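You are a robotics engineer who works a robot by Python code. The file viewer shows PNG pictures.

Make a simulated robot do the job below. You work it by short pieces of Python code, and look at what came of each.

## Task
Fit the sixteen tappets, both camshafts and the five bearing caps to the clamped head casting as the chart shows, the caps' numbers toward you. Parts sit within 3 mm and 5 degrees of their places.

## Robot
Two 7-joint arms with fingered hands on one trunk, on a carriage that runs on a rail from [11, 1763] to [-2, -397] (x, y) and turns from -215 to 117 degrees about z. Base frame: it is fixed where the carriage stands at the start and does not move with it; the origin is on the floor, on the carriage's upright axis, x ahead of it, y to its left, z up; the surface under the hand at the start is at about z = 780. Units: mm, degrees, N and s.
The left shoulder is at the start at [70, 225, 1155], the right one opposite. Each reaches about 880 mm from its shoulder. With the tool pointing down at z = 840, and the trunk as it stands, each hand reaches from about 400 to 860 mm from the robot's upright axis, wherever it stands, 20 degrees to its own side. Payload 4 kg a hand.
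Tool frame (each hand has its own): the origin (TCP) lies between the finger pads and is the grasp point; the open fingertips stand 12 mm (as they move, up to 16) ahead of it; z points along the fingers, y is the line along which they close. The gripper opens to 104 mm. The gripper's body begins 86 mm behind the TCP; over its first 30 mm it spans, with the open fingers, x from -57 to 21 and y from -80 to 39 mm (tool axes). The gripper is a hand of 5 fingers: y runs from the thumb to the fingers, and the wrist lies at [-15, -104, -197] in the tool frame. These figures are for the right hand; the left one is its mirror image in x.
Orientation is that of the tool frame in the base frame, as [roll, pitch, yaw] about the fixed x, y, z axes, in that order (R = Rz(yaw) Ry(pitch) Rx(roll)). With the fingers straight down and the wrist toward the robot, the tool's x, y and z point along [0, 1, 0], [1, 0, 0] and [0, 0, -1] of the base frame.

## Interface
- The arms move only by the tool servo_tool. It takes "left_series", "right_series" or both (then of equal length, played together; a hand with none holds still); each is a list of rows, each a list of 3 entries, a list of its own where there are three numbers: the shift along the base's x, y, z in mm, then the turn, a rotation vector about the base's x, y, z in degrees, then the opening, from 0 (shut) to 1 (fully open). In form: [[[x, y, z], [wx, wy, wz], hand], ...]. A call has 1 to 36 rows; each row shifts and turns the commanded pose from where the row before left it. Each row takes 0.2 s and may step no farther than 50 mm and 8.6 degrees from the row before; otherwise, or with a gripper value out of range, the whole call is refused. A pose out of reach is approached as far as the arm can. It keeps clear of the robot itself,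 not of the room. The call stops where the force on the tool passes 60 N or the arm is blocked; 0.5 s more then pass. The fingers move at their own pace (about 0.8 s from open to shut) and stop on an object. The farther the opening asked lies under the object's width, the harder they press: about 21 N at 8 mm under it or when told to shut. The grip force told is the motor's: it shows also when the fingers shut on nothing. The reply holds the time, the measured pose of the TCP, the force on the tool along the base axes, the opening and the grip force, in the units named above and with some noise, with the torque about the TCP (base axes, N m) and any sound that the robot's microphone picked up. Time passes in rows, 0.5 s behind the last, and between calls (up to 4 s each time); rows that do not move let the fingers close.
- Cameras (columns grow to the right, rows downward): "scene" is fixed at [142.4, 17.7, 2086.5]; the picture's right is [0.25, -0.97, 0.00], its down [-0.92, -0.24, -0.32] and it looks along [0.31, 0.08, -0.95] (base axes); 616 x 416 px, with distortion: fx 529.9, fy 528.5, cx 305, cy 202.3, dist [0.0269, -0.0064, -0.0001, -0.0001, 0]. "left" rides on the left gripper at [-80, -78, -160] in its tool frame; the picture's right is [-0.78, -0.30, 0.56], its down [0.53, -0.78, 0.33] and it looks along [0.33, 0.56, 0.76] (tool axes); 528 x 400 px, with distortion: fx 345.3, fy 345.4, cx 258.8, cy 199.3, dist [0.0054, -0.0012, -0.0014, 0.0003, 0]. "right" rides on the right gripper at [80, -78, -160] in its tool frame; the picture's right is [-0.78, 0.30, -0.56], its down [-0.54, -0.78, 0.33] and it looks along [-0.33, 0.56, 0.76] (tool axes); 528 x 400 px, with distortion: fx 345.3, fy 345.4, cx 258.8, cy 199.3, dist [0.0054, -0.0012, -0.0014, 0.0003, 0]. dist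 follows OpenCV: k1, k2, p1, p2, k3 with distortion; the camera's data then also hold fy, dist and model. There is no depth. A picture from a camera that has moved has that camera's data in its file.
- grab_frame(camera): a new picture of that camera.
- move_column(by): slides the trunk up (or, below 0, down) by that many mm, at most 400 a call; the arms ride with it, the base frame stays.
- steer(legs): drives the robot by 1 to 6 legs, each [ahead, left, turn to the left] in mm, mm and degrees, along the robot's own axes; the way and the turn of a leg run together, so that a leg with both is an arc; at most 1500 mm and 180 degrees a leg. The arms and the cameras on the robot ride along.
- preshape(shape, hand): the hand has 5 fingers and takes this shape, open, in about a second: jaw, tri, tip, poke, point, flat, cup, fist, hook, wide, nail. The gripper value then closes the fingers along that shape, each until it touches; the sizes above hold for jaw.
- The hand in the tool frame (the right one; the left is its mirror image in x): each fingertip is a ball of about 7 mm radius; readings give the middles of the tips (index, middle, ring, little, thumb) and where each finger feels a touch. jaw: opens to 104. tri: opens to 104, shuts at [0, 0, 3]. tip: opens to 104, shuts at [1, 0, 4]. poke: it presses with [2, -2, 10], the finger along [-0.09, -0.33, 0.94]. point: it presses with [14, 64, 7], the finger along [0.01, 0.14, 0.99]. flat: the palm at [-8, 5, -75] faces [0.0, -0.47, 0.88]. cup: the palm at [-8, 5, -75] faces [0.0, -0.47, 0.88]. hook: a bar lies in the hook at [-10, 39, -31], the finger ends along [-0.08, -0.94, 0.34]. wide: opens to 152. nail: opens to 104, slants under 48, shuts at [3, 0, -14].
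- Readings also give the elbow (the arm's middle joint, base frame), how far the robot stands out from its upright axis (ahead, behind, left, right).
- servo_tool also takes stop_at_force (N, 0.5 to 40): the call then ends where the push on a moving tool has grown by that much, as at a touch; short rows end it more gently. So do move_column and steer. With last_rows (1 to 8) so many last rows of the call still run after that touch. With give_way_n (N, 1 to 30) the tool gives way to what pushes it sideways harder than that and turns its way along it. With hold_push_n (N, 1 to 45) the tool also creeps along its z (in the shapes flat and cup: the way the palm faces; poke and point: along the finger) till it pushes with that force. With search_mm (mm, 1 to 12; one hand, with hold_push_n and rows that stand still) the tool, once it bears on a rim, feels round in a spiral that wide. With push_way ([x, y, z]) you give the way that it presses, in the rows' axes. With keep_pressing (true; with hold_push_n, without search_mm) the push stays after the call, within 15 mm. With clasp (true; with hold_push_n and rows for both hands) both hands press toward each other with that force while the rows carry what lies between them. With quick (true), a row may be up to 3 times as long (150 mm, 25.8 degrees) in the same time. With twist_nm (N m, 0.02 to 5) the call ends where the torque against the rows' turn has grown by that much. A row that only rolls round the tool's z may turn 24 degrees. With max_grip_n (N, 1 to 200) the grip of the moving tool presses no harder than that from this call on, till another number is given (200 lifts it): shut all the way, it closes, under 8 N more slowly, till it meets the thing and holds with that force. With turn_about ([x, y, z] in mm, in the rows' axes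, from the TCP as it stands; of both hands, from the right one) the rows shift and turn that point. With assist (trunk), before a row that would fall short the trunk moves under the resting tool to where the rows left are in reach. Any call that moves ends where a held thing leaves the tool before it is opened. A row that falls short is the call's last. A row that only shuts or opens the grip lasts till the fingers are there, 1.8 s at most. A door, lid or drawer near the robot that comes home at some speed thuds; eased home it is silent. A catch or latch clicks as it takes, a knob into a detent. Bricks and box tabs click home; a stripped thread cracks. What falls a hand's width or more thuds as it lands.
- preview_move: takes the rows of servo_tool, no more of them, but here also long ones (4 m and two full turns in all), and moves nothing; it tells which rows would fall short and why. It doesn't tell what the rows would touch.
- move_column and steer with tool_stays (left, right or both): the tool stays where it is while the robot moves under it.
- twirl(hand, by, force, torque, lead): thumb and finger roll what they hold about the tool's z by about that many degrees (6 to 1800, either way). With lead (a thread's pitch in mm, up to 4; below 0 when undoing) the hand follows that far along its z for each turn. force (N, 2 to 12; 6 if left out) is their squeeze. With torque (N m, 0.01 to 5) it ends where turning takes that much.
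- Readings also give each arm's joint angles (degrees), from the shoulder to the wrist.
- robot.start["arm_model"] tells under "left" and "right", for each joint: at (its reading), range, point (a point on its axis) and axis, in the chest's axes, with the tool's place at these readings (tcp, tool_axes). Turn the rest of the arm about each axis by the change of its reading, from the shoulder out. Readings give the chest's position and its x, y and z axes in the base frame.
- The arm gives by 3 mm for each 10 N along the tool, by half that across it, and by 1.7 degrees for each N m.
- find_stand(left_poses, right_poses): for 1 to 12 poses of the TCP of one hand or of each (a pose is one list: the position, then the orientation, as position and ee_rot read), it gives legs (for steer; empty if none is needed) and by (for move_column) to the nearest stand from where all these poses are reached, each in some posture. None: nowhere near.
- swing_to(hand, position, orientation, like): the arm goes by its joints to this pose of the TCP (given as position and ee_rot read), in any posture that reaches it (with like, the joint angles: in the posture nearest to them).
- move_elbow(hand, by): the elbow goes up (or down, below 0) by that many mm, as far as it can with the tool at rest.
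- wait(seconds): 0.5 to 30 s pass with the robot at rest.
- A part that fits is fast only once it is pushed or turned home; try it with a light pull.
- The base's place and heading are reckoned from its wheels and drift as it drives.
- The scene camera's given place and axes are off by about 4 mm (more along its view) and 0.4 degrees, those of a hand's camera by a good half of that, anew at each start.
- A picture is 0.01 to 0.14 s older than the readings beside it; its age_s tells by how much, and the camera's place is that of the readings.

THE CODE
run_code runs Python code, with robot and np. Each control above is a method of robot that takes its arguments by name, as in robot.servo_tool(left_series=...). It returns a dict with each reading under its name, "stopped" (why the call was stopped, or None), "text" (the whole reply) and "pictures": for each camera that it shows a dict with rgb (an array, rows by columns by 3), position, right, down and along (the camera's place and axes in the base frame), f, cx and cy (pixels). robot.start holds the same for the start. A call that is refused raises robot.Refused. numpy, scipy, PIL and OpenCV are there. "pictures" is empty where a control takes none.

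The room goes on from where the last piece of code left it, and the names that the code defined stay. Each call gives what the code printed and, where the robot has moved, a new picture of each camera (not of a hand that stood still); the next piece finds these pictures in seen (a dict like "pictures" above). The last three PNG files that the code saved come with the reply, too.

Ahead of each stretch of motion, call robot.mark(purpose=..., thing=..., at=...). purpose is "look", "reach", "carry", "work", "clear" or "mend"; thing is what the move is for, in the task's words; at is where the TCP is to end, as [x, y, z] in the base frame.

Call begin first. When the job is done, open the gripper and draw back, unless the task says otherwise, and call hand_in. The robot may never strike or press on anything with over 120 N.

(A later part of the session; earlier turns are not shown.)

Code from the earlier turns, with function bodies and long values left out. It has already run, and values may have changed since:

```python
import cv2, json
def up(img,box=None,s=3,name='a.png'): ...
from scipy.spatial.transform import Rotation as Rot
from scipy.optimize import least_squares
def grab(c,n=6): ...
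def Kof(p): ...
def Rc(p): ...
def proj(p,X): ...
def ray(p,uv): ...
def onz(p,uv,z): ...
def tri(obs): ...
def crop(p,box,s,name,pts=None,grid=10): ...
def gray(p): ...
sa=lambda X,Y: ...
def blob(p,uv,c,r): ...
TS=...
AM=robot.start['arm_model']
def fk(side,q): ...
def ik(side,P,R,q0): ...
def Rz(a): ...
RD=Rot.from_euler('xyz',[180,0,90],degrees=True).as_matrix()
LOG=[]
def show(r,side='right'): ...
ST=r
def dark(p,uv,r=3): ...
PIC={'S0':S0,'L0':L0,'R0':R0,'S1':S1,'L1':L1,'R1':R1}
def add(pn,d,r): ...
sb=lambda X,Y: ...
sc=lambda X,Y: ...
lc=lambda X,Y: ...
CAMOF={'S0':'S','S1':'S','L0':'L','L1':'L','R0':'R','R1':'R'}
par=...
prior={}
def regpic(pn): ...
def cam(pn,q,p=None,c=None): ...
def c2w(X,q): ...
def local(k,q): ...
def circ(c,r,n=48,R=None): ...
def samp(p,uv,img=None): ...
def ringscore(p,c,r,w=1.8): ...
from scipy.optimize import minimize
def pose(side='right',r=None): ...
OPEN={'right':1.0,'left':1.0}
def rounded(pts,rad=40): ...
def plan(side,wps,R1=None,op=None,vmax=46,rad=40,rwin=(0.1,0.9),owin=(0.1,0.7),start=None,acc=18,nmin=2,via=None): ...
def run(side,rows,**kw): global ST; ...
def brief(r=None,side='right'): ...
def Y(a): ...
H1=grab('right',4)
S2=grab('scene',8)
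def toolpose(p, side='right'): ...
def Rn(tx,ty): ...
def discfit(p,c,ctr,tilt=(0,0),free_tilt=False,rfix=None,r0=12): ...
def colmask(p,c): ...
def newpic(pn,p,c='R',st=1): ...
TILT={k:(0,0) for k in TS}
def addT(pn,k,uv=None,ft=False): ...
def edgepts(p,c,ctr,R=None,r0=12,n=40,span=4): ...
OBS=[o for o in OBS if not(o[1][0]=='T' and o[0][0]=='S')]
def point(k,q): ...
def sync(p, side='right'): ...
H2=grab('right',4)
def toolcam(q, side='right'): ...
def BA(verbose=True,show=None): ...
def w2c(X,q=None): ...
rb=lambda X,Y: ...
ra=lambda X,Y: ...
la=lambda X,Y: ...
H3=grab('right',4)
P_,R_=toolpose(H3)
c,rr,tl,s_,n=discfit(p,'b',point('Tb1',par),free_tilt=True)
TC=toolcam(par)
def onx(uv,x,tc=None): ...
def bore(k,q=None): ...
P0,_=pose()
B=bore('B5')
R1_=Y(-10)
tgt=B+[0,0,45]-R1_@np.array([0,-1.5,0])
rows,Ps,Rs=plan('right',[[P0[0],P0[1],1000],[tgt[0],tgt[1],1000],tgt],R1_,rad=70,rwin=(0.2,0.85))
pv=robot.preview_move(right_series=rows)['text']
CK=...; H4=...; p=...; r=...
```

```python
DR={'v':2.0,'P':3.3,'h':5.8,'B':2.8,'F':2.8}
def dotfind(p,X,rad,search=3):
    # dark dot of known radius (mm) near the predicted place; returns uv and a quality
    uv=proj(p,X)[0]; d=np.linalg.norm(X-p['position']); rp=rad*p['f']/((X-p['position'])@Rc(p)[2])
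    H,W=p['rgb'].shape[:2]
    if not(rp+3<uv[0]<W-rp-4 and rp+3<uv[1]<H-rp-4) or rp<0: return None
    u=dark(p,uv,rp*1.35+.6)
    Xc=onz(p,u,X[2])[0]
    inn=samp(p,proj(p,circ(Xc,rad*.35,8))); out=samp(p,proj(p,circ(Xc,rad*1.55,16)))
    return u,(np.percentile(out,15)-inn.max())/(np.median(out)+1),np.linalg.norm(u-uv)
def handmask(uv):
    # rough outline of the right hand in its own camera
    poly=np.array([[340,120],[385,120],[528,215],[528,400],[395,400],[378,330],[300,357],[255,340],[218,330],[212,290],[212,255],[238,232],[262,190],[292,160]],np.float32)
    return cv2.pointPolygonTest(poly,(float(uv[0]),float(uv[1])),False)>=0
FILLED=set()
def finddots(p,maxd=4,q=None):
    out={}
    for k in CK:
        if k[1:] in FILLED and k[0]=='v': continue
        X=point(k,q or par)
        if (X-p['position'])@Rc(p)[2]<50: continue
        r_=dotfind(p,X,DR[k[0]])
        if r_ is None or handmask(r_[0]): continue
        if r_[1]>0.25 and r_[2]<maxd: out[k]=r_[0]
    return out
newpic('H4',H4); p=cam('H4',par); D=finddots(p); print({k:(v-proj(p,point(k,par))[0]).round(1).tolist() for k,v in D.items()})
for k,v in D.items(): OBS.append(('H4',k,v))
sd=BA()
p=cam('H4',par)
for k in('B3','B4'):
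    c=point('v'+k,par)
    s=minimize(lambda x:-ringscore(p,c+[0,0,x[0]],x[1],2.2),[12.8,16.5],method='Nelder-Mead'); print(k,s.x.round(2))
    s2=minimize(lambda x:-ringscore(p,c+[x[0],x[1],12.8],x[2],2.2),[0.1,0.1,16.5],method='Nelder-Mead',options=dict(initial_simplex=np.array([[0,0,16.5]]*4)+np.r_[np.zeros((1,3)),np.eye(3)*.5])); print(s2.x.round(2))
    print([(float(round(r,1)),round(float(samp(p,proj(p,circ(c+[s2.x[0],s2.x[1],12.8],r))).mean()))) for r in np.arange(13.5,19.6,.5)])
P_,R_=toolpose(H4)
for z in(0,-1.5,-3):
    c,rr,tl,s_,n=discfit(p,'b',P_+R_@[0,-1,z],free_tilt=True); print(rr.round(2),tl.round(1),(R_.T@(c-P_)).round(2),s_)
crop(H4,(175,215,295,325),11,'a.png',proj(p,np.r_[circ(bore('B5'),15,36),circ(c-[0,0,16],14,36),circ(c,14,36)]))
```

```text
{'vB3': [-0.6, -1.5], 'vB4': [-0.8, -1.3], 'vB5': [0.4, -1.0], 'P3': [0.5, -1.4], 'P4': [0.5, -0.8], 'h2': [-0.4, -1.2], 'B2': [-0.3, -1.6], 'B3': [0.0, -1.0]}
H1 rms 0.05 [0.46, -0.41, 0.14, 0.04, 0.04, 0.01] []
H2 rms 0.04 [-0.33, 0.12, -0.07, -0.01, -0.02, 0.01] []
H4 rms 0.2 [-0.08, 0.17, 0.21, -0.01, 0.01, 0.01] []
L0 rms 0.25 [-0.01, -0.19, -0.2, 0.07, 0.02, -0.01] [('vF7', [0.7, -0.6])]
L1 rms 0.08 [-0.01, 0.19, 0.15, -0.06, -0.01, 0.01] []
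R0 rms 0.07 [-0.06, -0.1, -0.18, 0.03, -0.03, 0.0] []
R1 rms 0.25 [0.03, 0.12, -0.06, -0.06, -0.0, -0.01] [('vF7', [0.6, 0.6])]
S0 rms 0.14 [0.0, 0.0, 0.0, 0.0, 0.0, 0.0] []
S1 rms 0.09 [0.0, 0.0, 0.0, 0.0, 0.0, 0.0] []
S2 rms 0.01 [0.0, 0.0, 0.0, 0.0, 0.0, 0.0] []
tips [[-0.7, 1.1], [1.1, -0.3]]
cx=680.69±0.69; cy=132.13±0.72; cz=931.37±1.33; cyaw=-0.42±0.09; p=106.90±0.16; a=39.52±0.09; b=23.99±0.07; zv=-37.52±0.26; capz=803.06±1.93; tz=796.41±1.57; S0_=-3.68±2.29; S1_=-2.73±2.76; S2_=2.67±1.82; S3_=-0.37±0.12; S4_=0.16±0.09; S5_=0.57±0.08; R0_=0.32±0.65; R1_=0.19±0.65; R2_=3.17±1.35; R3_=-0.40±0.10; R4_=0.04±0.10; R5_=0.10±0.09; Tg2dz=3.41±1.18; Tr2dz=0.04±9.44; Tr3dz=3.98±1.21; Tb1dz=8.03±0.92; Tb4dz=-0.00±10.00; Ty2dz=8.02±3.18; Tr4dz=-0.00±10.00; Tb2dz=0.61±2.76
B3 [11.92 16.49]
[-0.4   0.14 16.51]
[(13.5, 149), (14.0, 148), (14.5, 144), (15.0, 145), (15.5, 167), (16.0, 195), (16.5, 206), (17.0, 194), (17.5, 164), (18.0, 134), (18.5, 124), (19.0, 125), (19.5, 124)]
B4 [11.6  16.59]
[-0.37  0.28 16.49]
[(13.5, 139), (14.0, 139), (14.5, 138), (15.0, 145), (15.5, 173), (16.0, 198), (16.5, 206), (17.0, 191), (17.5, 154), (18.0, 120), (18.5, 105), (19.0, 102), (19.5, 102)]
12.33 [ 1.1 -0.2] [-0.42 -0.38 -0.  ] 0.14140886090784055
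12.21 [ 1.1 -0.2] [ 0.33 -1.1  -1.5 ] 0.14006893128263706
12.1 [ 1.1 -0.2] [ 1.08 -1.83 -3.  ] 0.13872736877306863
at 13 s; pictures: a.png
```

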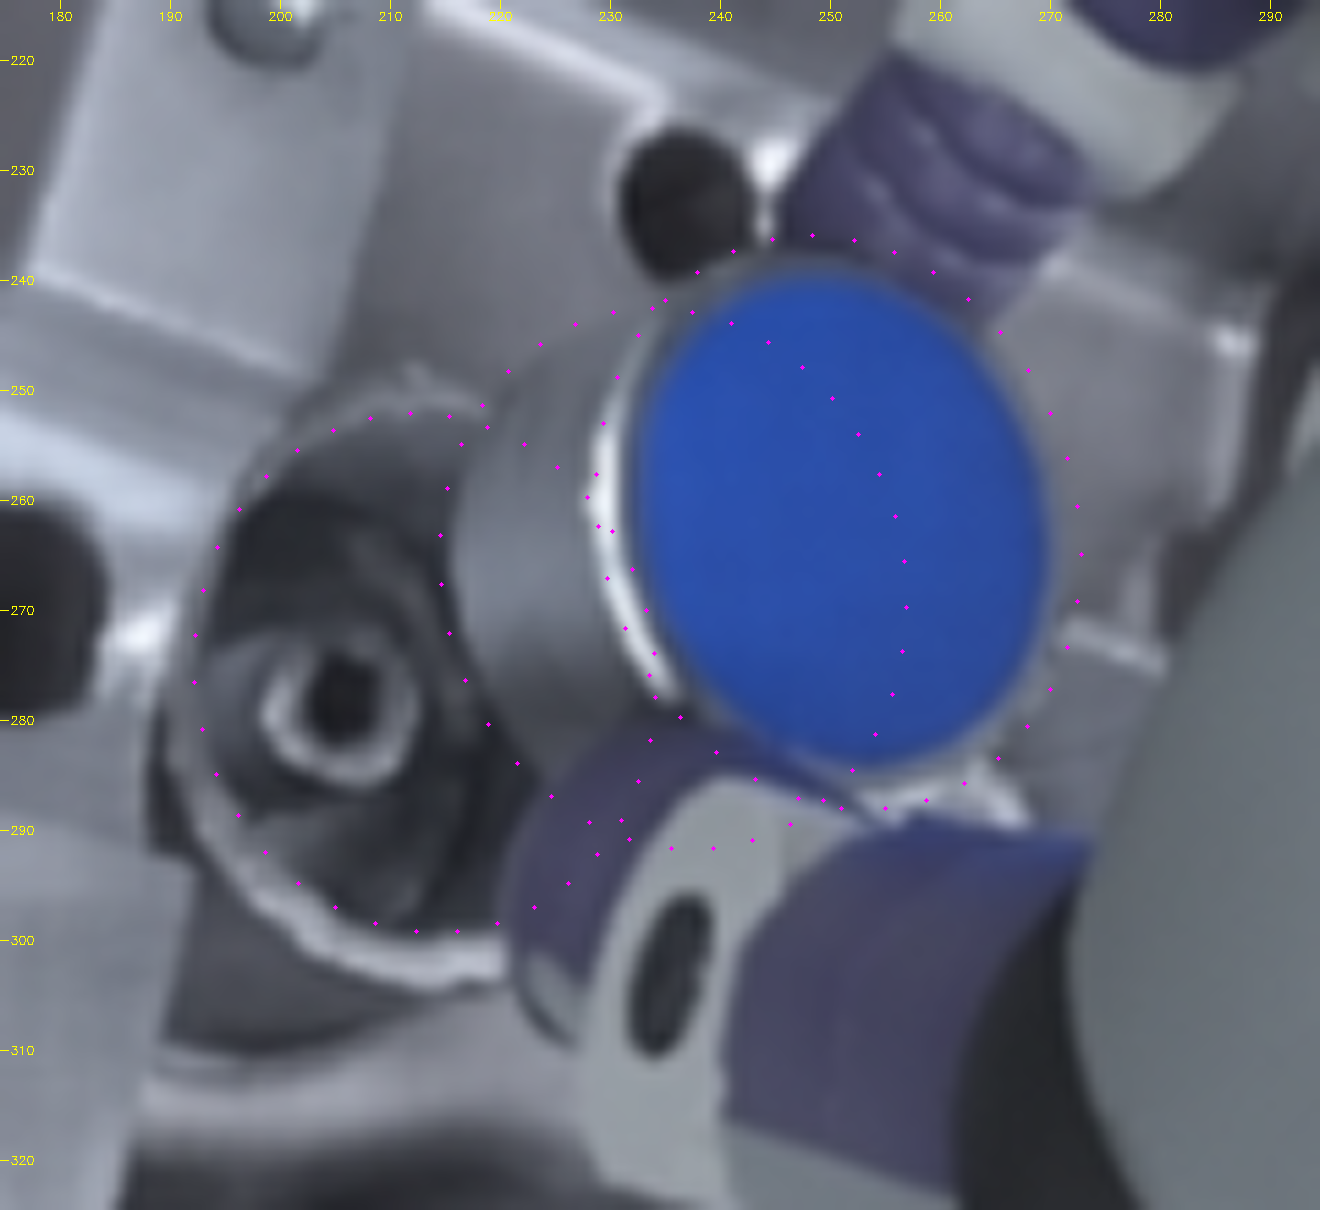

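```python
def bore(k,q=None):
    q=q or par; return point('v'+k,q)+[0,0,12.0]
def localize(p0,verbose=True,maxd=5,side='R'):
    # correct the hand camera's pose on the casting's dots (with a prior); returns camera, tool pose
    p=cam(None,par,p0,side); D=finddots(p,maxd); ks=list(D)
    Pt,Rt=toolpose(p0,'right' if side=='R' else 'left')
    if len(ks)<2: print('few dots',ks); return p,Pt,Rt,D
    X=np.array([point(k,par) for k in ks]); U=np.array([D[k] for k in ks])
    def mk(x):
        dR=Rot.from_rotvec(np.radians(x[3:])).as_matrix(); R=Rc(p)@dR.T; d=dict(p)
        d.update(position=Pt+x[:3]+dR@(p['position']-Pt),right=R[0],down=R[1],along=R[2]); return d,dR
    f=lambda x:np.r_[((proj(mk(x)[0],X)-U)/0.35).ravel(),x[:3]/0.7,x[3:]/0.1]
    s=least_squares(f,np.zeros(6),loss='soft_l1'); d,dR=mk(s.x)
    if verbose: print('loc',s.x.round(2),len(ks),'dots rms',(np.sqrt((s.fun[:-6]**2).mean())*.35).round(2))
    return d,Pt+s.x[:3],dR@Rt,D
off=np.array([0.1,-0.9,-1.0]); sync(H4); P_,R_=pose()
B=bore('B5'); tgt=B+[0,0,16+5]-R1_@off
rows,Ps,Rs=plan('right',[tgt],R1_,acc=7)
r=run('right',rows); brief()
H5=grab('right',3); p,Pt,Rt,D=localize(H5); print(toolpose(H5)[0],tgt)
c,rr,tl,s_,n=discfit(p,'b',Pt+Rt@off,free_tilt=True); print(rr.round(2),tl.round(1),(Rt.T@(c-Pt)).round(2),'vs bore',(c-B).round(2))
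crop(H5,(175,200,330,370),7,'a.png',proj(p,np.r_[circ(bore('B5'),15.3,36),circ(c-[0,0,16],14,36)]))
```

```text
stop None | t 14.3 P [719.7, 102.3, 924.9] [179.9, -0.3, 79.5] F [-0.7, -0.1, -1.2] w 23.8 g 9.9
   * right_touch [[1.0, 13.2, 3.9], None, None, None, [-0.3, -14.7, 2.7]]
   * right joints allow a turn about the tool's z of [100.0, -50.0]
loc [ 0.84  0.77  0.68 -0.02 -0.11 -0.05] 7 dots rms 0.19
[720.37759144 100.42196383 925.63846308] [720.86508171 102.1294234  925.84936075]
12.25 [ 1.2 -1.1] [ 0.09 -0.7  -1.  ] vs bore [ 0.55 -0.98 21.47]
at 14 s; pictures: scene, right, a.png
```

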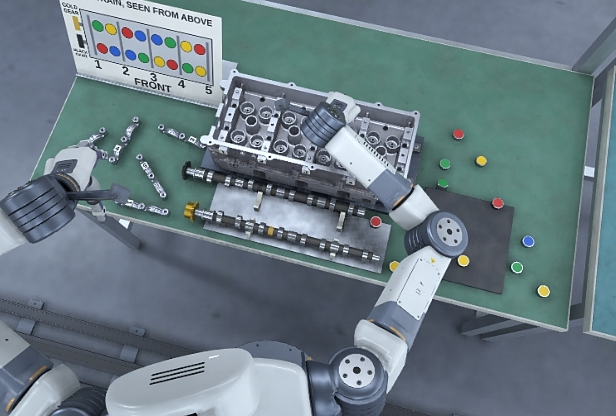

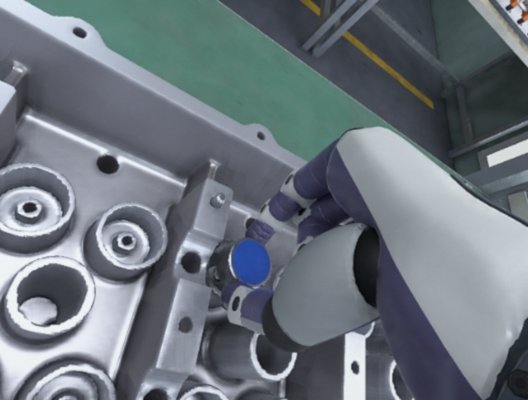

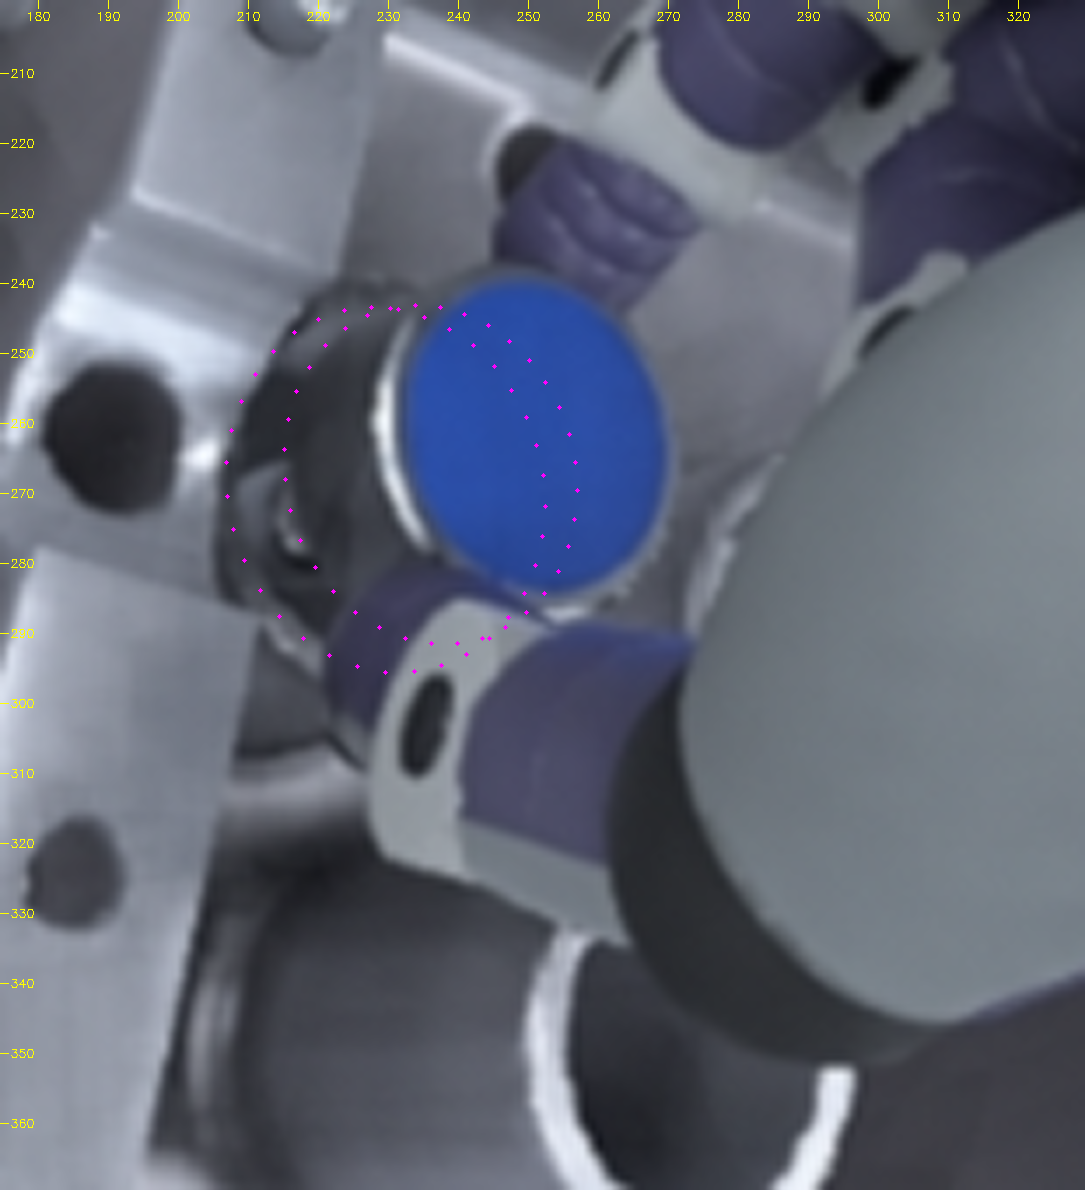

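```python
for i in range(5):
    g=robot.grab_frame(camera='right'); q_=g['pictures']['right']; P_,R_=toolpose(q_)
    print(P_.round(2),Rot.from_matrix(R_).as_euler('xyz',degrees=True).round(2),dark(q_,(107,163),9).round(2),g['taken'],g['text'][:80])
print(seen['right']['position'],H5['position'],ST['pictures'].keys())
q_=ST['pictures']['right']; print(toolpose(q_)[0],dark(q_,(107,163),9).round(2),q_['age_s'])
q_=dict(seen['right']); print(toolpose(q_)[0],dark(q_,(107,163),9).round(2),q_['age_s'])
print(LOG[-1])
```

```text
[720.38 100.42 925.64] [179.94  -0.25  79.55] [105.71 166.28]  taken
[720.38 100.42 925.64] [179.94  -0.25  79.55] [105.65 166.31]  taken
[720.38 100.42 925.64] [179.94  -0.25  79.55] [105.66 166.28]  taken
[720.38 100.42 925.64] [179.94  -0.25  79.55] [105.76 166.31]  taken
[720.38 100.42 925.64] [179.94  -0.25  79.55] [105.52 166.34]  taken
[ 657.9  192.6 1085.9] [ 657.9  192.6 1085.9] dict_keys([])
Traceback (most recent call last):
  File "code23", line 6, in <module>
    q_=ST['pictures']['right']; print(toolpose(q_)[0],dark(q_,(107,163),9).round(2),q_['age_s'])
       ~~~~~~~~~~~~~~^^^^^^^^^
KeyError: 'right'
at 14 s; pictures: none, as the robot has not moved
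```

```python
for nm,H in(('H1',H1),('H2',H2),('H3',H3)):
    p=cam(None,par,H,'R'); U=[];X=[]
    for k in('r1','g1','r3','b2'):
        c,*_=discfit(p,k[0],point('T'+k,par),TILT[k]); U.append(proj(p,c)[0]); X.append(point('T'+k,par))
    U=np.array(U);X=np.array(X); Pt,Rt=toolpose(H)
    def mk(x):
        dR=Rot.from_rotvec(np.radians(x[3:])).as_matrix(); R=Rc(p)@dR.T; d=dict(p)
        d.update(position=Pt+x[:3]+dR@(p['position']-Pt),right=R[0],down=R[1],along=R[2]); return d
    s=least_squares(lambda x:np.r_[((proj(mk(x),X)-U)/.1).ravel(),x[:3]/3,x[3:]/.3],np.zeros(6))
    print(nm,Pt.round(2),s.x.round(2),(Pt+s.x[:3]).round(2))
print(LOG[-1])
```

```text
H1 [ 608.75 -217.21  858.89] [ 0.73 -0.31  0.56  0.05  0.    0.01] [ 609.48 -217.52  859.45]
H2 [ 608.1  -213.38  804.03] [-0.3   0.26 -0.21 -0.03  0.01 -0.02] [ 607.8  -213.12  803.82]
H3 [ 607.3  -213.14  804.71] [-0.25 -1.5  -1.22 -0.03 -0.14 -0.1 ] [ 607.05 -214.64  803.49]
time: 14.3
left_position: [363.9, 450.0, 1198.2]
left_ee_rot: [180.0, 0.1, 112.0]
left_contact_force: [-0.3, -0.1, 0.2]
left_ft_torque: [0.02, 0.0, 0.01]
left_grip_width: 103.5
left_grasp_force: 0.0
left_shape: jaw
left_fingertips: [[-6.9, 58.0, 2.9], [10.3, 58.7, 4.7], [28.6, 60.3, 0.0], [43.1, 57.2, -18.9], [-0.9, -58.6, 1.9]]
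left_joint angles: [104.5, 45.4, -59.1, 117.8, 82.4, -109.7, 66.8]
left_elbow: [119.2, 658.8, 1227.4]
right_position: [719.7, 102.3, 924.9]
right_ee_rot: [179.9, -0.3, 79.5]
right_contact_force: [-0.7, -0.1, -1.2]
right_ft_torque: [-0.02, 0.01, 0.02]
right_grip_width: 23.8
right_grasp_force: 9.9
right_shape: tip
right_fingertips: [[1.0, 17.2, 4.0], [-8.4, -1.5, -58.6], [-25.1, -3.6, -66.2], [-37.1, -5.8, -69.9], [0.1, -20.9, 3.1]]
right_touch: [[1.0, 13.2, 3.9], -, -, -, [-0.3, -14.7, 2.7]]
right_joint angles: [65.0, 41.1, -58.4, 90.1, -144.5, 91.4, -110.9]
right_elbow: [456.9, -167.5, 1055.6]
right joints allow a turn about the tool's z of: [100.0, -50.0]
trunk travel left (down, up): [-650.0, 290.0]
robot x, y, heading: [-3.9, 121.5, 22.2]
stands out: [824.0, 396.0, 1772.0, 729.0]
chest position: [2.1, 118.2, 1154.9]
chest axes: [[0.9274, 0.3741, -0.0001], [-0.3741, 0.9274, 0.0], [0.0001, 0.0, 1.0]]
at 14 s; pictures: none, as the robot has not moved
```

```python
def regpic(pn):
    for j in range(6): par.setdefault(f'{pn}n{j}',0); prior[f'{pn}n{j}']=0.8 if j<3 else 0.07
for pn in PIC:
    if CAMOF[pn]!='S': regpic(pn)
def localize(p0,verbose=True,maxd=6,side='R',extra=None):
    p=cam(None,par,p0,side); Pt,Rt=toolpose(p0,'right' if side=='R' else 'left')
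    def mk(x):
        dR=Rot.from_rotvec(np.radians(x[3:])).as_matrix(); R=Rc(p)@dR.T; d=dict(p)
        d.update(position=Pt+x[:3]+dR@(p['position']-Pt),right=R[0],down=R[1],along=R[2]); return d,dR
    d=p; x=np.zeros(6); dR=np.eye(3)
    for it,md in enumerate((maxd,1.6)):
        D=finddots(d,md); ks=list(D)
        if len(ks)<2: print('few dots',ks); return d,Pt+x[:3],dR@Rt,D
        X=np.array([point(k,par) for k in ks]); U=np.array([D[k] for k in ks])
        f=lambda x:np.r_[((proj(mk(x)[0],X)-U)/0.3).ravel(),x[:3]/1.2,x[3:]/0.12]
        s=least_squares(f,x,loss='soft_l1'); x=s.x; d,dR=mk(x)
    if verbose: print('loc',x.round(2),ks,'rms',(np.sqrt((s.fun[:-6]**2).mean())*.3).round(2))
    return d,Pt+x[:3],dR@Rt,D
p,Pt,Rt,D=localize(H5)
c,rr,tl,s_,n=discfit(p,'b',Pt+Rt@off,free_tilt=True); e=c-B; print('vs bore',e.round(2))
CMD={'right':[np.array([721.4,101.9,925.65]),Y(-10)],'left':list(pose('left'))}
def pose(side='right',r=None):
    if r is None: return CMD[side][0].copy(),CMD[side][1].copy()
    return np.array(r[side+'_position'],float),Rot.from_euler('xyz',r[side+'_ee_rot'],degrees=True).as_matrix()
def run(side,rows,**kw):
    global ST
    r=robot.servo_tool(**{side+'_series':rows},**kw); ST=r; OPEN[side]=rows[-1][2]; LOG.append(r['text'])
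    P_,R_=CMD[side]
    for a,w,_ in rows: P_=P_+a; R_=Rot.from_rotvec(np.radians(w)).as_matrix()@R_
    Pm,Rm=pose(side,r)
    if r['stopped'] or np.linalg.norm(Pm-P_)>4.5 or any(k in kw for k in('hold_push_n','give_way_n')): print('  resync',(Pm-P_).round(1)); P_=Pm
    if np.degrees(Rot.from_matrix(Rm@R_.T).magnitude())>1.5: print('  resync rot'); R_=Rm
    CMD[side]=[P_,R_]; return r
dz=-(e[2]-16)-3
rows=[[[-e[0],-e[1],-2.5],[0,0,0],0],[[0,0,(dz+2.5)/2],[0,0,0],0],[[0,0,(dz+2.5)/2],[0,0,0],0],[[0,0,0],[0,0,0],0]]
robot.mark(purpose='carry',thing='blue tappet',at=(CMD['right'][0]+[-e[0],-e[1],dz]).tolist())
r=run('right',rows,stop_at_force=3); brief()
H6=grab('right',3); p,Pt,Rt,D=localize(H6)
c,rr,tl,s_,n=discfit(p,'b',Pt+Rt@off,free_tilt=True); print(rr.round(2),tl.round(1),(Rt.T@(c-Pt)).round(2),'vs bore',(c-B).round(2))
crop(H6,(175,200,330,370),7,'a.png')
```

```text
loc [ 0.84  0.78  0.68 -0.05 -0.16 -0.05] ['vB3', 'vB4', 'P3', 'P4', 'h2', 'B2', 'B3'] rms 0.17
vs bore [ 0.54 -0.97 21.47]
  resync [-0.3  0.2  1.7]
stop stopped in row 4 (right hand): the force on the tool changed by as much as was asked; the commanded pose now lies on the row's line, as far along as the tool got | t 15.7 P [720.6, 103.1, 918.9] [180.0, -0.2, 79.5] F [0.1, 0.1, -0.3] w 24.2 g 10.3
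   * right_touch [[1.3, 12.6, 4.2], None, None, None, [-0.7, -15.0, 2.8]]
   * right joints allow a turn about the tool's z of [100.0, -50.0]
   * stopped in row 4 (right hand) the force on the tool changed by as much as was asked; the commanded pose now lies on the row's line, as far along as the tool got
loc [-0.8   0.84 -0.08 -0.03 -0.02  0.  ] ['vB3', 'vB4', 'P3', 'P4', 'h2', 'B2', 'B3'] rms 0.2
12.21 [-1.9 -0.8] [-0.04 -0.57 -1.  ] vs bore [ 0.4   0.28 14.04]
at 16 s; pictures: scene, right, a.png
```

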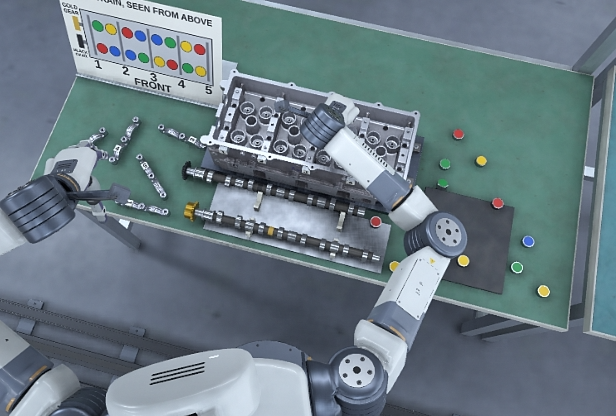

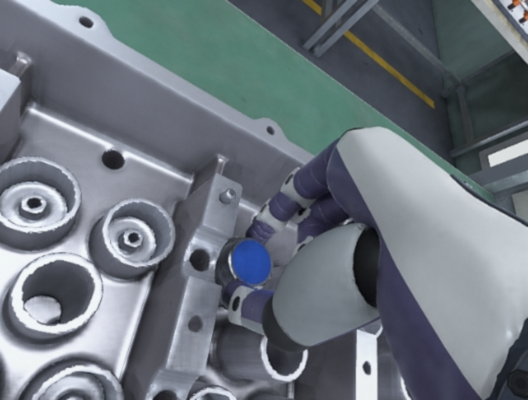

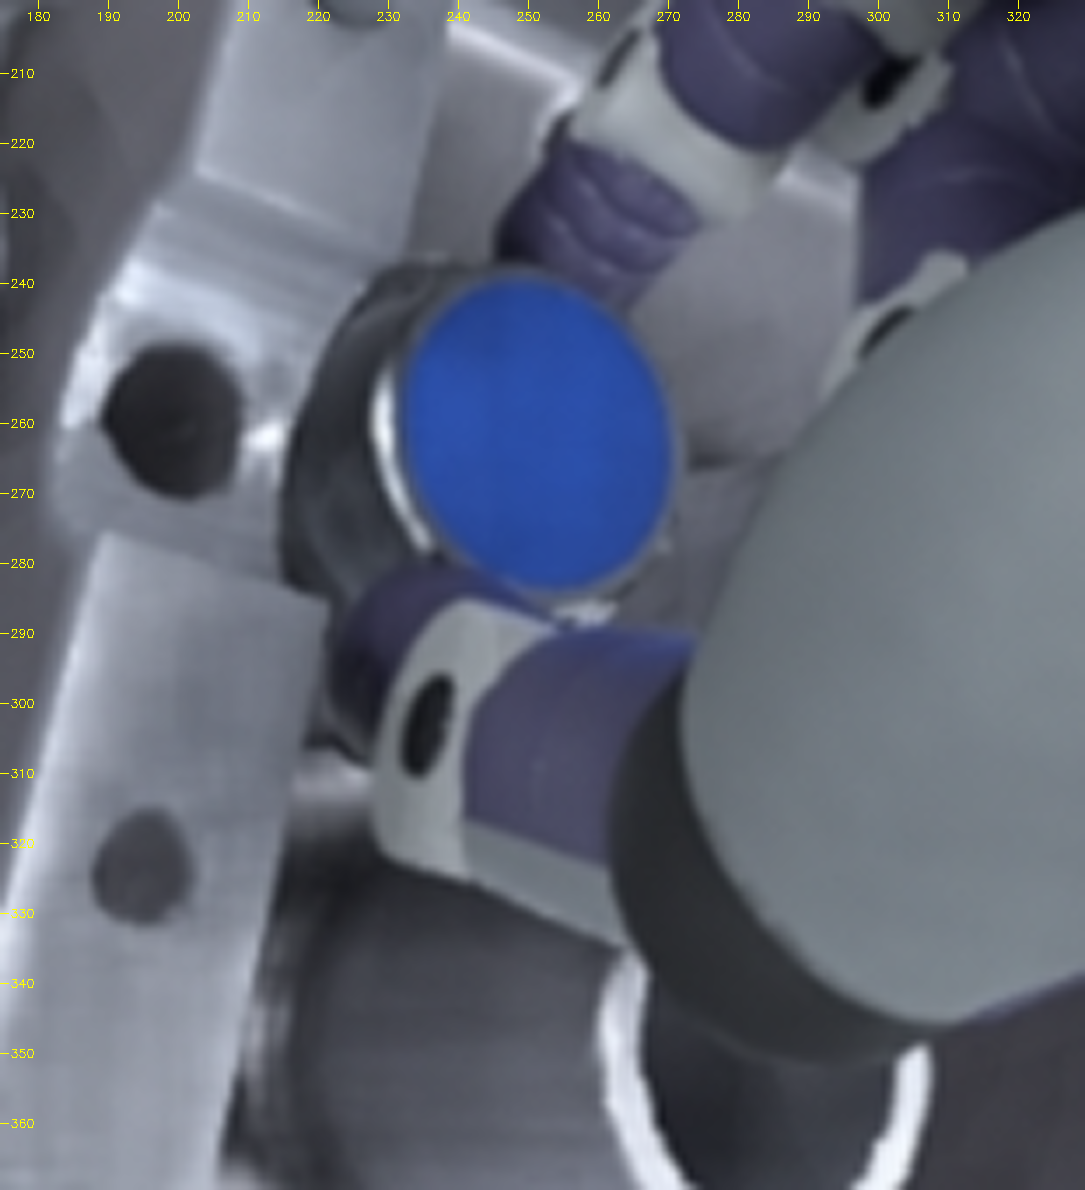

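```python
robot.mark(purpose='clear',thing='blue tappet',at=(CMD['right'][0]+[0,0,10]).tolist())
r=run('right',[[[0,0,0],[0,0,0],0.32],[[0,0,3],[0,0,0],0.32],[[0,0,7],[0,0,0],0.32]]); show(r)
H7=grab('right',3); p,Pt,Rt,D=localize(H7)
for dz in(2,4,6):
    c,rr,tl,s_,n=discfit(p,'b',B+[0,0,dz],free_tilt=True); print(rr.round(2),tl.round(1),'vs bore',(c-B).round(2),s_)
crop(H7,(175,200,330,370),7,'a.png',proj(p,circ(B,15.3,36)))
```

```text
stopped None
time 17.5
right_position [720.5, 101.7, 929.7]
right_ee_rot [179.9, -0.3, 79.5]
right_contact_force [-0.3, -0.2, 0.1]
right_ft_torque [0.01, -0.03, 0.0]
right_grip_width 34.4
right_grasp_force 0.0
right_fingertips [[1.2, 23.3, 4.4], [-8.0, -3.5, -46.8], [-24.5, -8.3, -55.4], [-37.5, -6.7, -63.5], [0.2, -24.1, 3.4]]
right_joint angles [65.5, 41.0, -58.5, 90.0, -144.3, 91.7, -110.9]
* right joints allow a turn about the tool's z of [100.0, -50.0]
loc [ 0.84 -0.88  0.41 -0.02 -0.09 -0.01] ['vB3', 'vB4', 'P3', 'P4', 'h2', 'B2', 'B3'] rms 0.18
12.23 [-0.6 -0.7] vs bore [ 1.07 -1.76  2.  ] 0.3323596165856355
12.09 [-0.6 -0.7] vs bore [ 0.39 -0.74  4.  ] 0.3284576255720472
11.96 [-0.6 -0.7] vs bore [-0.29  0.29  6.  ] 0.32460048293586946
at 17 s; pictures: scene, right, a.png
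```

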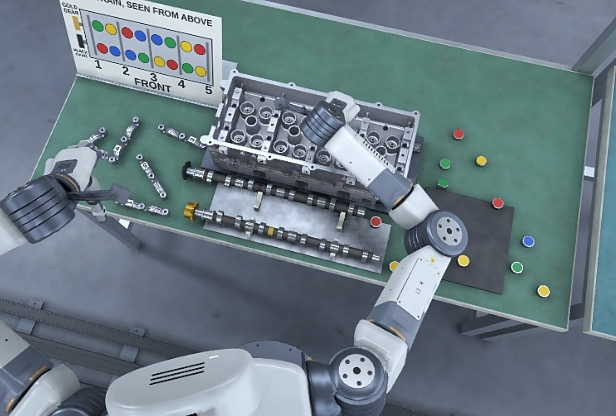

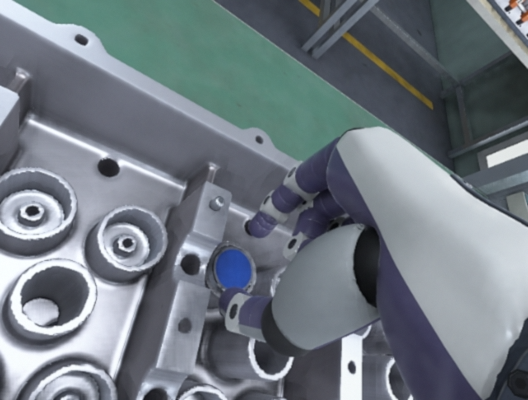

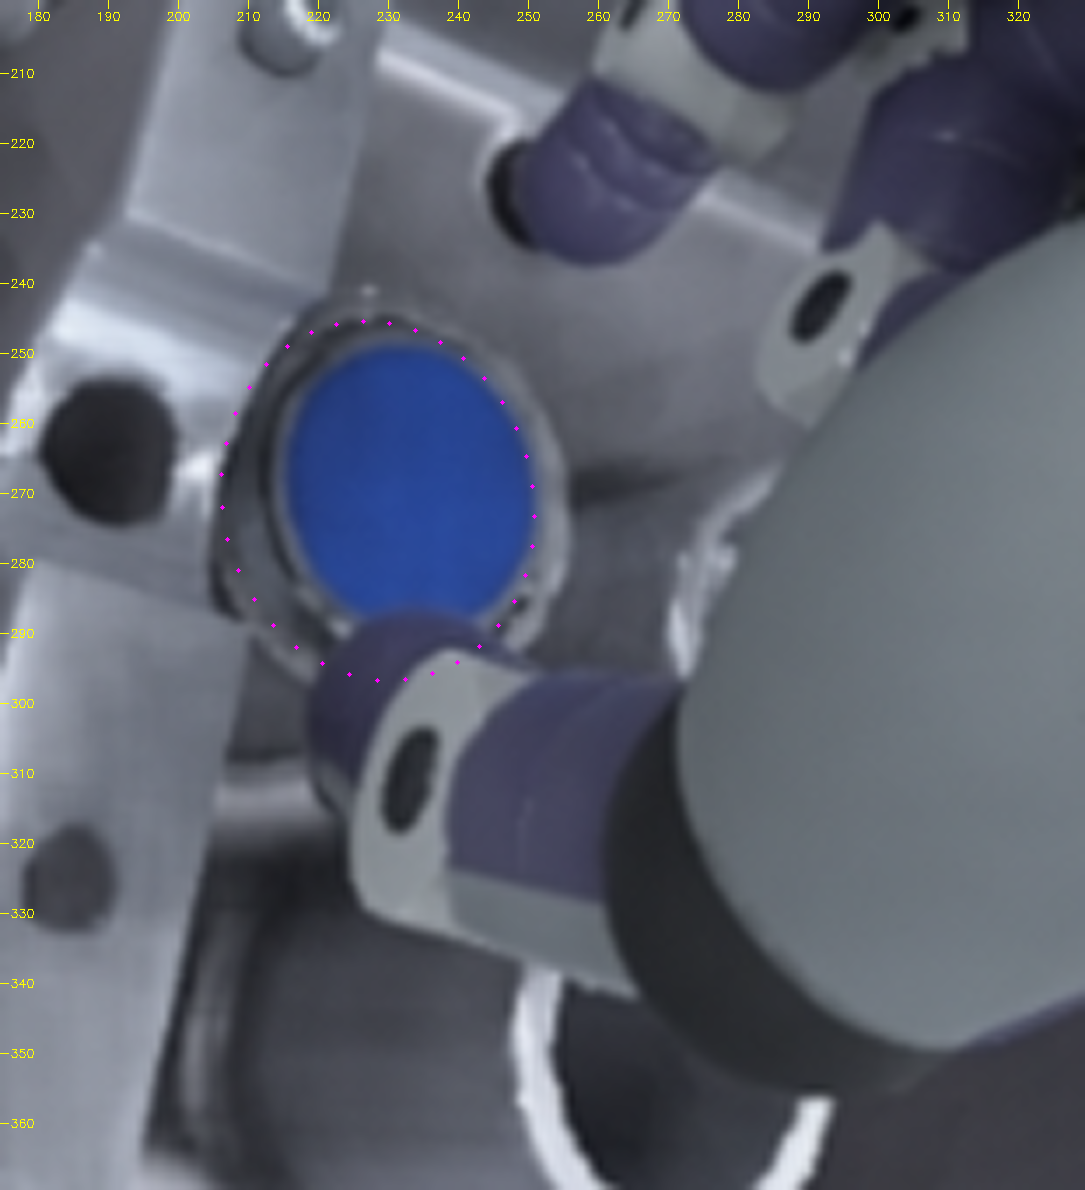

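```python
FILLED.add('B5'); TC=toolcam(par)
print('thumb IP',onx([(232,311)],8.5).round(1),'ring',onx([(290,326)],2).round(1),'sil',onx([(240,333),(264,342)],-4).round(1))
print('idx',onx([(265,201),(290,174)],7.5).round(1),'mid',onx([(292,243),(304,200)],-2).round(1))
def caps2sph(caps,step=3.0):
    out=[]
    for a,ra_,b,rb_ in caps:
        a=np.array(a,float);b=np.array(b,float); n=int(np.linalg.norm(a-b)/max(step,min(ra_,rb_)*.35))+2
        for t in np.linspace(0,1,n): out.append(np.r_[a+(b-a)*t,ra_+(rb_-ra_)*t])
    return np.array(out)
def handsph(w=34):
    d=(w-34)/2
    th=[((0.2,-24.1-d,3.4),8),((0,-33.5-d*.85,-15),9.3),((0,-40-d*.55,-51),13),((0,-55,-95),22)]
    ix=[((0.6,23.3+d,4.4),7),((0.5,35+d*1.1,-6),8),((0,46+d*.8,-25),9),((0,30,-75),12)]
    md=[((-8,-3.5,-47),7),((-9,2,-34),8),((-10,26,-36),9),((-12,28,-75),11)]
    rg=[((-24.5,-8,-55),7),((-26,-2,-41),8),((-27,22,-42),9),((-28,25,-80),11)]
    lt=[((-37.5,-7,-63),7),((-39,-2,-50),7.5),((-42,17,-52),8),((-44,20,-85),10)]
    caps=[(f[i][0],f[i][1],f[i+1][0],f[i+1][1]) for f in(th,ix,md,rg,lt) for i in range(3)]
    caps+=[((0,10,-105),24,(-36,10,-105),24),((-15,-10,-115),40,(-15,-104,-197),50),((80,-80,-166),22,(80,-80,-167),22),((80,-80,-170),12,(0,-100,-190),12)]
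    return caps2sph(caps)
def sdbox(X,lo,hi):
    c=(np.array(lo)+hi)/2; h=(np.array(hi)-lo)/2; q=np.abs(X-c)-h
    return np.linalg.norm(np.maximum(q,0),axis=1)+np.minimum(q.max(1),0)
def sdcyl(X,x,y,r,top):
    a=np.hypot(X[:,0]-x,X[:,1]-y)-r; b=X[:,2]-top
    return np.hypot(np.maximum(a,0),np.maximum(b,0))+np.minimum(np.maximum(a,b),0)
def sdcast(Xw,inner=True):
    X=w2c(Xw); pp=par['p']; D={}
    D['front']=sdbox(X,(-88,-232,-160),(-76.2,240,10.8)); D['back']=sdbox(X,(99,-232,-160),(110,240,10.8))
    D['right']=sdbox(X,(-88,-233,-160),(110,-222,10.8)); D['left']=sdbox(X,(-88,228,-160),(110,240,10.8))
    D['outer']=np.min([sdbox(X,(-103,-225,-160),(-88,240,5)),sdbox(X,(-80,-250,-160),(100,-232,-10)),sdcyl(X,-86.7,-220,11,10.8),sdcyl(X,109.6,-220,11,10.8)],0)
    if inner:
        sad=12.8-np.hypot(np.abs(X[:,0])-31.3,X[:,2]); ds=[]
        for i in range(5):
            y=(2-i)*pp; lo,hi=(y-8.4,y+8.4) if 0<i<4 else ((204,222) if i==0 else (-222,-202))
            ds.append(np.maximum(sdbox(X,(-74.3,lo,-60),(74.3,hi,0)),sad)); ds+= [sdcyl(X,s*63,y,3.2,6) for s in(-1,1)]
        D['ped']=np.min(ds,0)
        D['tube']=np.min([sdcyl(X,0,(1.5-i)*pp,14.6,-6) for i in range(4)],0)
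    return D
def Rlean(yaw,rho,pit=0):
    # rho>0: the hand's top leans to the hand's left (camera side)
    return Rz(yaw)@Rot.from_euler('x',-rho,degrees=True).as_matrix()@Rot.from_euler('y',pit,degrees=True).as_matrix()@RD
PINCH=np.array([0.2,-0.9,3.7]); HS=handsph(33)
def tcp_for(top,R,depth=4.7): return np.array(top)-[0,0,depth]-R@PINCH
def clear(P,R,S=None,inner=True):
    S=HS if S is None else S; X=P+S[:,:3]@R.T
    return {k:float((v-S[:,3]).min().round(1)) for k,v in sdcast(X,inner).items()}
for k,sg in(('F3',1),('F4',-1)):
    print(k)
    for rho in(0,10,20,25,30,35):
        res=[]
        for yaw in range(10,46,3):
            R_=Rlean(sg*yaw,-sg*rho); c=clear(tcp_for(bore(k)+[0,0,13.5],R_),R_); res.append((min(c.values()),yaw,c))
        print(rho,max(res,key=lambda t:t[0]))
for k in('B1','B2','B8'):
    for yaw in(-15,-10,0,10,15): R_=Y(yaw); print(k,yaw,clear(tcp_for(bore(k)+[0,0,13.5],R_),R_))
```

```text
thumb IP [[  8.5 -33.7 -15.5]] ring [[  2.  -39.6 -51.9]] sil [[ -4.  -38.4  -6.1]
 [ -4.  -42.9 -28.6]]
idx [[  7.5  33.9  -6.5]
 [  7.5  45.3 -25.2]] mid [[ -2.    4.  -31.6]
 [ -2.   30.7 -31.4]]
F3
0 (-4.4, 25, {'front': -4.0, 'back': 87.4, 'right': 247.2, 'left': 121.8, 'outer': 8.7, 'ped': -4.4, 'tube': 17.1})
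10 (-2.1, 25, {'front': -2.1, 'back': 85.3, 'right': 219.5, 'left': 126.3, 'outer': 10.6, 'ped': -1.7, 'tube': 15.8})
20 (-0.2, 25, {'front': -0.2, 'back': 83.2, 'right': 188.5, 'left': 130.1, 'outer': 12.2, 'ped': 0.6, 'tube': 13.5})
25 (0.7, 25, {'front': 0.7, 'back': 82.2, 'right': 172.5, 'left': 130.8, 'outer': 13.0, 'ped': 1.3, 'tube': 10.2})
30 (1.7, 25, {'front': 1.7, 'back': 78.5, 'right': 156.2, 'left': 131.5, 'outer': 13.8, 'ped': 2.0, 'tube': 6.3})
35 (2.1, 25, {'front': 2.6, 'back': 74.1, 'right': 139.8, 'left': 132.2, 'outer': 14.6, 'ped': 2.7, 'tube': 2.1})
F4
0 (-4.4, 25, {'front': -4.4, 'back': 87.3, 'right': 199.5, 'left': 147.9, 'outer': 8.4, 'ped': -3.7, 'tube': 16.0})
10 (-2.5, 25, {'front': -2.5, 'back': 85.2, 'right': 209.8, 'left': 120.7, 'outer': 10.2, 'ped': -1.1, 'tube': 14.8})
20 (-0.4, 28, {'front': 0.5, 'back': 83.8, 'right': 220.3, 'left': 91.5, 'outer': 12.9, 'ped': -0.4, 'tube': 14.6})
25 (0.6, 28, {'front': 1.6, 'back': 82.8, 'right': 225.7, 'left': 76.7, 'outer': 13.8, 'ped': 0.6, 'tube': 13.4})
30 (1.2, 28, {'front': 2.7, 'back': 81.7, 'right': 231.1, 'left': 61.5, 'outer': 14.7, 'ped': 1.2, 'tube': 12.1})
35 (2.0, 25, {'front': 2.0, 'back': 80.4, 'right': 234.0, 'left': 46.0, 'outer': 14.1, 'ped': 3.6, 'tube': 8.7})
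B1 -15 {'front': 68.3, 'back': 5.6, 'right': 353.3, 'left': 24.8, 'outer': 81.4, 'ped': 2.6, 'tube': 9.8}
B1 -10 {'front': 67.6, 'back': 4.7, 'right': 353.7, 'left': 27.7, 'outer': 80.7, 'ped': 5.3, 'tube': 7.3}
B1 0 {'front': 67.1, 'back': 4.0, 'right': 355.0, 'left': 33.7, 'outer': 80.2, 'ped': 10.9, 'tube': 2.5}
B1 10 {'front': 67.8, 'back': 4.8, 'right': 357.4, 'left': 26.5, 'outer': 80.9, 'ped': 4.6, 'tube': -1.7}
B1 15 {'front': 68.5, 'back': 5.6, 'right': 353.2, 'left': 22.5, 'outer': 81.6, 'ped': 1.3, 'tube': -3.3}
B2 -15 {'front': 68.3, 'back': 5.6, 'right': 305.9, 'left': 72.2, 'outer': 81.4, 'ped': 3.4, 'tube': -2.9}
B2 -10 {'front': 67.6, 'back': 4.7, 'right': 306.7, 'left': 75.2, 'outer': 80.7, 'ped': 6.8, 'tube': -1.2}
B2 0 {'front': 67.1, 'back': 4.0, 'right': 308.3, 'left': 81.4, 'outer': 80.2, 'ped': 11.4, 'tube': 3.1}
B2 10 {'front': 67.8, 'back': 4.8, 'right': 310.7, 'left': 74.4, 'outer': 80.9, 'ped': 5.9, 'tube': 8.0}
B2 15 {'front': 68.5, 'back': 5.6, 'right': 309.2, 'left': 70.5, 'outer': 81.6, 'ped': 3.2, 'tube': 10.5}
B8 -15 {'front': 68.3, 'back': 5.6, 'right': 10.0, 'left': 323.8, 'outer': 14.6, 'ped': 0.2, 'tube': -2.9}
B8 -10 {'front': 67.6, 'back': 4.7, 'right': 10.5, 'left': 328.6, 'outer': 16.9, 'ped': 3.6, 'tube': -1.2}
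B8 0 {'front': 67.1, 'back': 4.0, 'right': 12.1, 'left': 340.2, 'outer': 22.9, 'ped': 8.0, 'tube': 3.1}
B8 10 {'front': 67.8, 'back': 4.8, 'right': 12.8, 'left': 354.1, 'outer': 29.2, 'ped': 2.5, 'tube': 8.0}
B8 15 {'front': 68.5, 'back': 5.6, 'right': 13.0, 'left': 361.7, 'outer': 28.4, 'ped': -0.2, 'tube': 10.5}
at 17 s; pictures: none, as the robot has not moved
```

```python
def Rbore(k):
    left=int(k[1])%2==1
    if k[0]=='B': return (-7 if left else 7),0
    return (26,-30) if left else (-26,30)
def longrows(seq,side='right',op=0.3,start=None):
    P0,R0_=start or pose(side); rows=[]
    for P1,R1 in seq:
        rows.append([(np.array(P1)-P0).round(2).tolist(),np.degrees(Rot.from_matrix(R1@R0_.T).as_rotvec()).round(2).tolist(),op]); P0,R0_=np.array(P1,float),R1
    return rows
CH=(np.array([0.8,119.8,1155.]),22.0)
def myik(P,R,side='right',q0=None,ch=None):
    ch=ch or CH
    return ik(side,Rz(-ch[1])@(np.array(P)-ch[0]),Rz(-ch[1])@R,np.array(q0 if q0 is not None else AM[side]['at']))
P0,R0_=pose()
for k in[f'F{i}' for i in range(1,9)]+['B1','B2','B8']:
    R_=Rlean(*Rbore(k)); Pk=tcp_for(bore(k)+[0,0,13.5],R_)
    t=robot.preview_move(right_series=longrows([(P0+[0,0,60],R0_),(Pk+[0,0,70],R_),(Pk,R_)]))['text']
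    q,e,mg=myik(Pk,R_)
    print(k,Pk.round(0),q.round(0),round(e),round(mg),t.split('right fingertips')[0][:300])
```

```text
F1 [644. 315. 918.] [  81.   36.  -90.   86. -111.   40. -117.] 0 53 every row is in reach

F2 [644. 270. 918.] [  93.   -7. -115.   40. -105.  104.  -99.] 0 11 every row is in reach

F3 [643. 208. 918.] [  77.   52.  -84.   96. -105.   40. -127.] 0 45 every row is in reach

F4 [643. 163. 918.] [ 102.   12. -123.   71. -100.   99.  -88.] 0 16 every row is in reach

F5 [643. 102. 918.] [  66.   67.  -72.  100.  -94.   41. -144.] 0 28 every row is in reach

F6 [642.  56. 918.] [ 104.   31. -121.   88. -109.  100.  -87.] 0 15 every row is in reach

F7 [642.  -5. 918.] [  32.   74.  -33.   98.  -84.   49. -164.] 0 8 every row is in reach

F8 [641. -51. 918.] [ 106.   48. -122.   99. -117.  100.  -92.] 0 15 every row is in reach

B1 [722. 316. 918.] [  92.   10. -103.   56. -119.   74.  -97.] 0 33 every row is in reach

B2 [722. 268. 918.] [  92.   23. -101.   71. -120.   67. -107.] 0 44 every row is in reach

B8 [720. -53. 918.] [  59.   68.  -57.   96. -126.   67. -136.] 0 36 every row is in reach
at 17 s; pictures: scene
```

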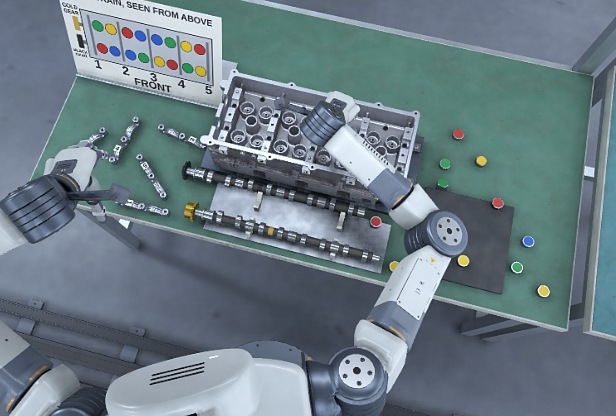

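```python
for nm,H in(('H5',H5),('H7',H7)):
    newpic(nm,H); p,Pt,Rt,D=localize(H,False)
    for k,v in D.items(): OBS.append((nm,k,v))
for k in('b4','y2','b1'): par['T'+k+'dz']=9
prior['Tr2dz']=10
sd=BA()
C=lambda n:cam(n,par)
print('plate BR',tri([(C('H1'),(212,44)),(C('R0'),(97.5,107))]))
print('plate FR',tri([(C('H1'),(53.5,266)),(C('H2'),(78,246.5)),(C('S0'),(407,216))]))
print('mat BL',tri([(C('H1'),(175,174)),(C('R0'),(62,192)),(C('H2'),(213,144))]))
print('mat',onz(C('S0'),[(425,186),(514,207),(501,294),(409,271)],789).round(0).tolist(),onz(C('R0'),[(209,274)],789).round(0))
print('sheet',onz(C('S0'),[(390,224),(380,272),(202,228)],781).round(0).tolist())
print('table',onz(C('S0'),[(25,191),(566,329),(593,76),(360,274)],780).round(0).tolist())
print('shaft ends',onz(C('S0'),[(379,257.5),(364,212)],810).round(0).tolist())
print({k:point('T'+k,par).round(1).tolist() for k in TS})
crop(S2,(170,140,420,290),6,'a.png')
```

```text
H1 rms 0.02 [0.8, -0.68, 0.21, 0.02, 0.02, 0.0] []
H2 rms 0.02 [-0.23, 0.04, 0.04, -0.01, 0.0, 0.01] []
H4 rms 0.16 [-0.43, 0.75, 0.36, -0.02, 0.0, -0.01] []
H5 rms 0.14 [-0.5, -0.59, -0.38, 0.02, 0.03, 0.04] []
H7 rms 0.12 [0.71, 0.1, 0.53, 0.02, 0.02, -0.0] []
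L0 rms 0.25 [-0.17, -0.52, -0.57, 0.05, 0.01, -0.0] [('vF7', [0.8, -0.6])]
L1 rms 0.08 [0.06, 0.66, 0.27, -0.06, 0.01, -0.0] []
R0 rms 0.05 [-0.09, -0.2, -0.45, 0.03, -0.02, -0.01] []
R1 rms 0.25 [-0.24, 0.38, -0.1, -0.09, -0.04, -0.04] [('vF7', [0.7, 0.6])]
S0 rms 0.14 [0.0, 0.0, 0.0, 0.0, 0.0, 0.0] []
S1 rms 0.09 [0.0, 0.0, 0.0, 0.0, 0.0, 0.0] []
S2 rms 0.02 [0.0, 0.0, 0.0, 0.0, 0.0, 0.0] []
tips [[-0.8, 1.2], [0.9, -0.5]]
cx=680.06±0.84; cy=132.04±0.85; cz=931.13±1.51; cyaw=-0.26±0.11; p=106.93±0.21; a=39.52±0.10; b=23.95±0.07; zv=-37.72±0.26; capz=803.10±2.15; tz=796.66±1.87; S0_=-3.70±2.52; S1_=-2.33±2.82; S2_=2.95±2.19; S3_=-0.39±0.12; S4_=0.17±0.10; S5_=0.42±0.10; R0_=0.32±0.64; R1_=0.45±0.71; R2_=3.03±1.53; R3_=-0.32±0.11; R4_=0.04±0.09; R5_=-0.00±0.10; Tg2dz=3.37±1.19; Tr2dz=-0.05±9.46; Tr3dz=3.64±1.24; Tb1dz=7.74±0.97; Tb4dz=-0.00±10.00; Ty2dz=8.20±3.34; Tr4dz=-0.00±10.00; Tb2dz=-0.13±2.93
plate BR (array([ 804.12144424, -136.58724714,  798.81811588]), [array([-0.2, -0.3]), array([0.1, 0.2])])
plate FR (array([ 574.18388239, -134.91880527,  804.15150642]), [array([-0.5, -0.5]), array([ 1. , -3.9]), array([0.2, 0.7])])
mat BL (array([ 672.87675487, -167.82078756,  787.99728035]), [array([-0.2,  0.3]), array([0.1, 0.1]), array([ 0. , -0.5])])
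mat [[673.0, -166.0, 789.0], [672.0, -396.0, 789.0], [442.0, -393.0, 789.0], [443.0, -167.0, 789.0]] [[ 672. -395.  789.]]
sheet [[552.0, -99.0, 781.0], [425.0, -99.0, 781.0], [424.0, 363.0, 781.0]]
table [[407.0, 835.0, 780.0], [400.0, -556.0, 780.0], [1112.0, -560.0, 780.0], [408.0, -52.0, 780.0]]
shaft ends [[453.0, -87.0, 810.0], [558.0, -27.0, 810.0]]
{'r1': [838.4, -222.9, 796.7], 'g1': [745.4, -203.4, 796.7], 'y1': [777.0, -293.5, 796.7], 'g2': [689.3, -205.6, 800.0], 'r2': [670.5, -351.0, 796.6], 'r3': [612.7, -150.0, 800.3], 'b1': [607.5, -215.3, 804.4], 'r4': [545.4, -60.3, 796.7], 'b2': [553.2, -150.7, 796.5], 'b3': [589.1, -438.0, 796.7], 'b4': [488.7, -229.4, 796.7], 'y2': [498.4, -287.6, 804.9], 'y3': [444.4, -129.8, 796.7], 'g3': [516.5, -419.2, 796.7], 'g4': [401.8, -187.3, 796.7], 'y4': [474.0, -488.0, 796.7]}
at 17 s; pictures: a.png
```

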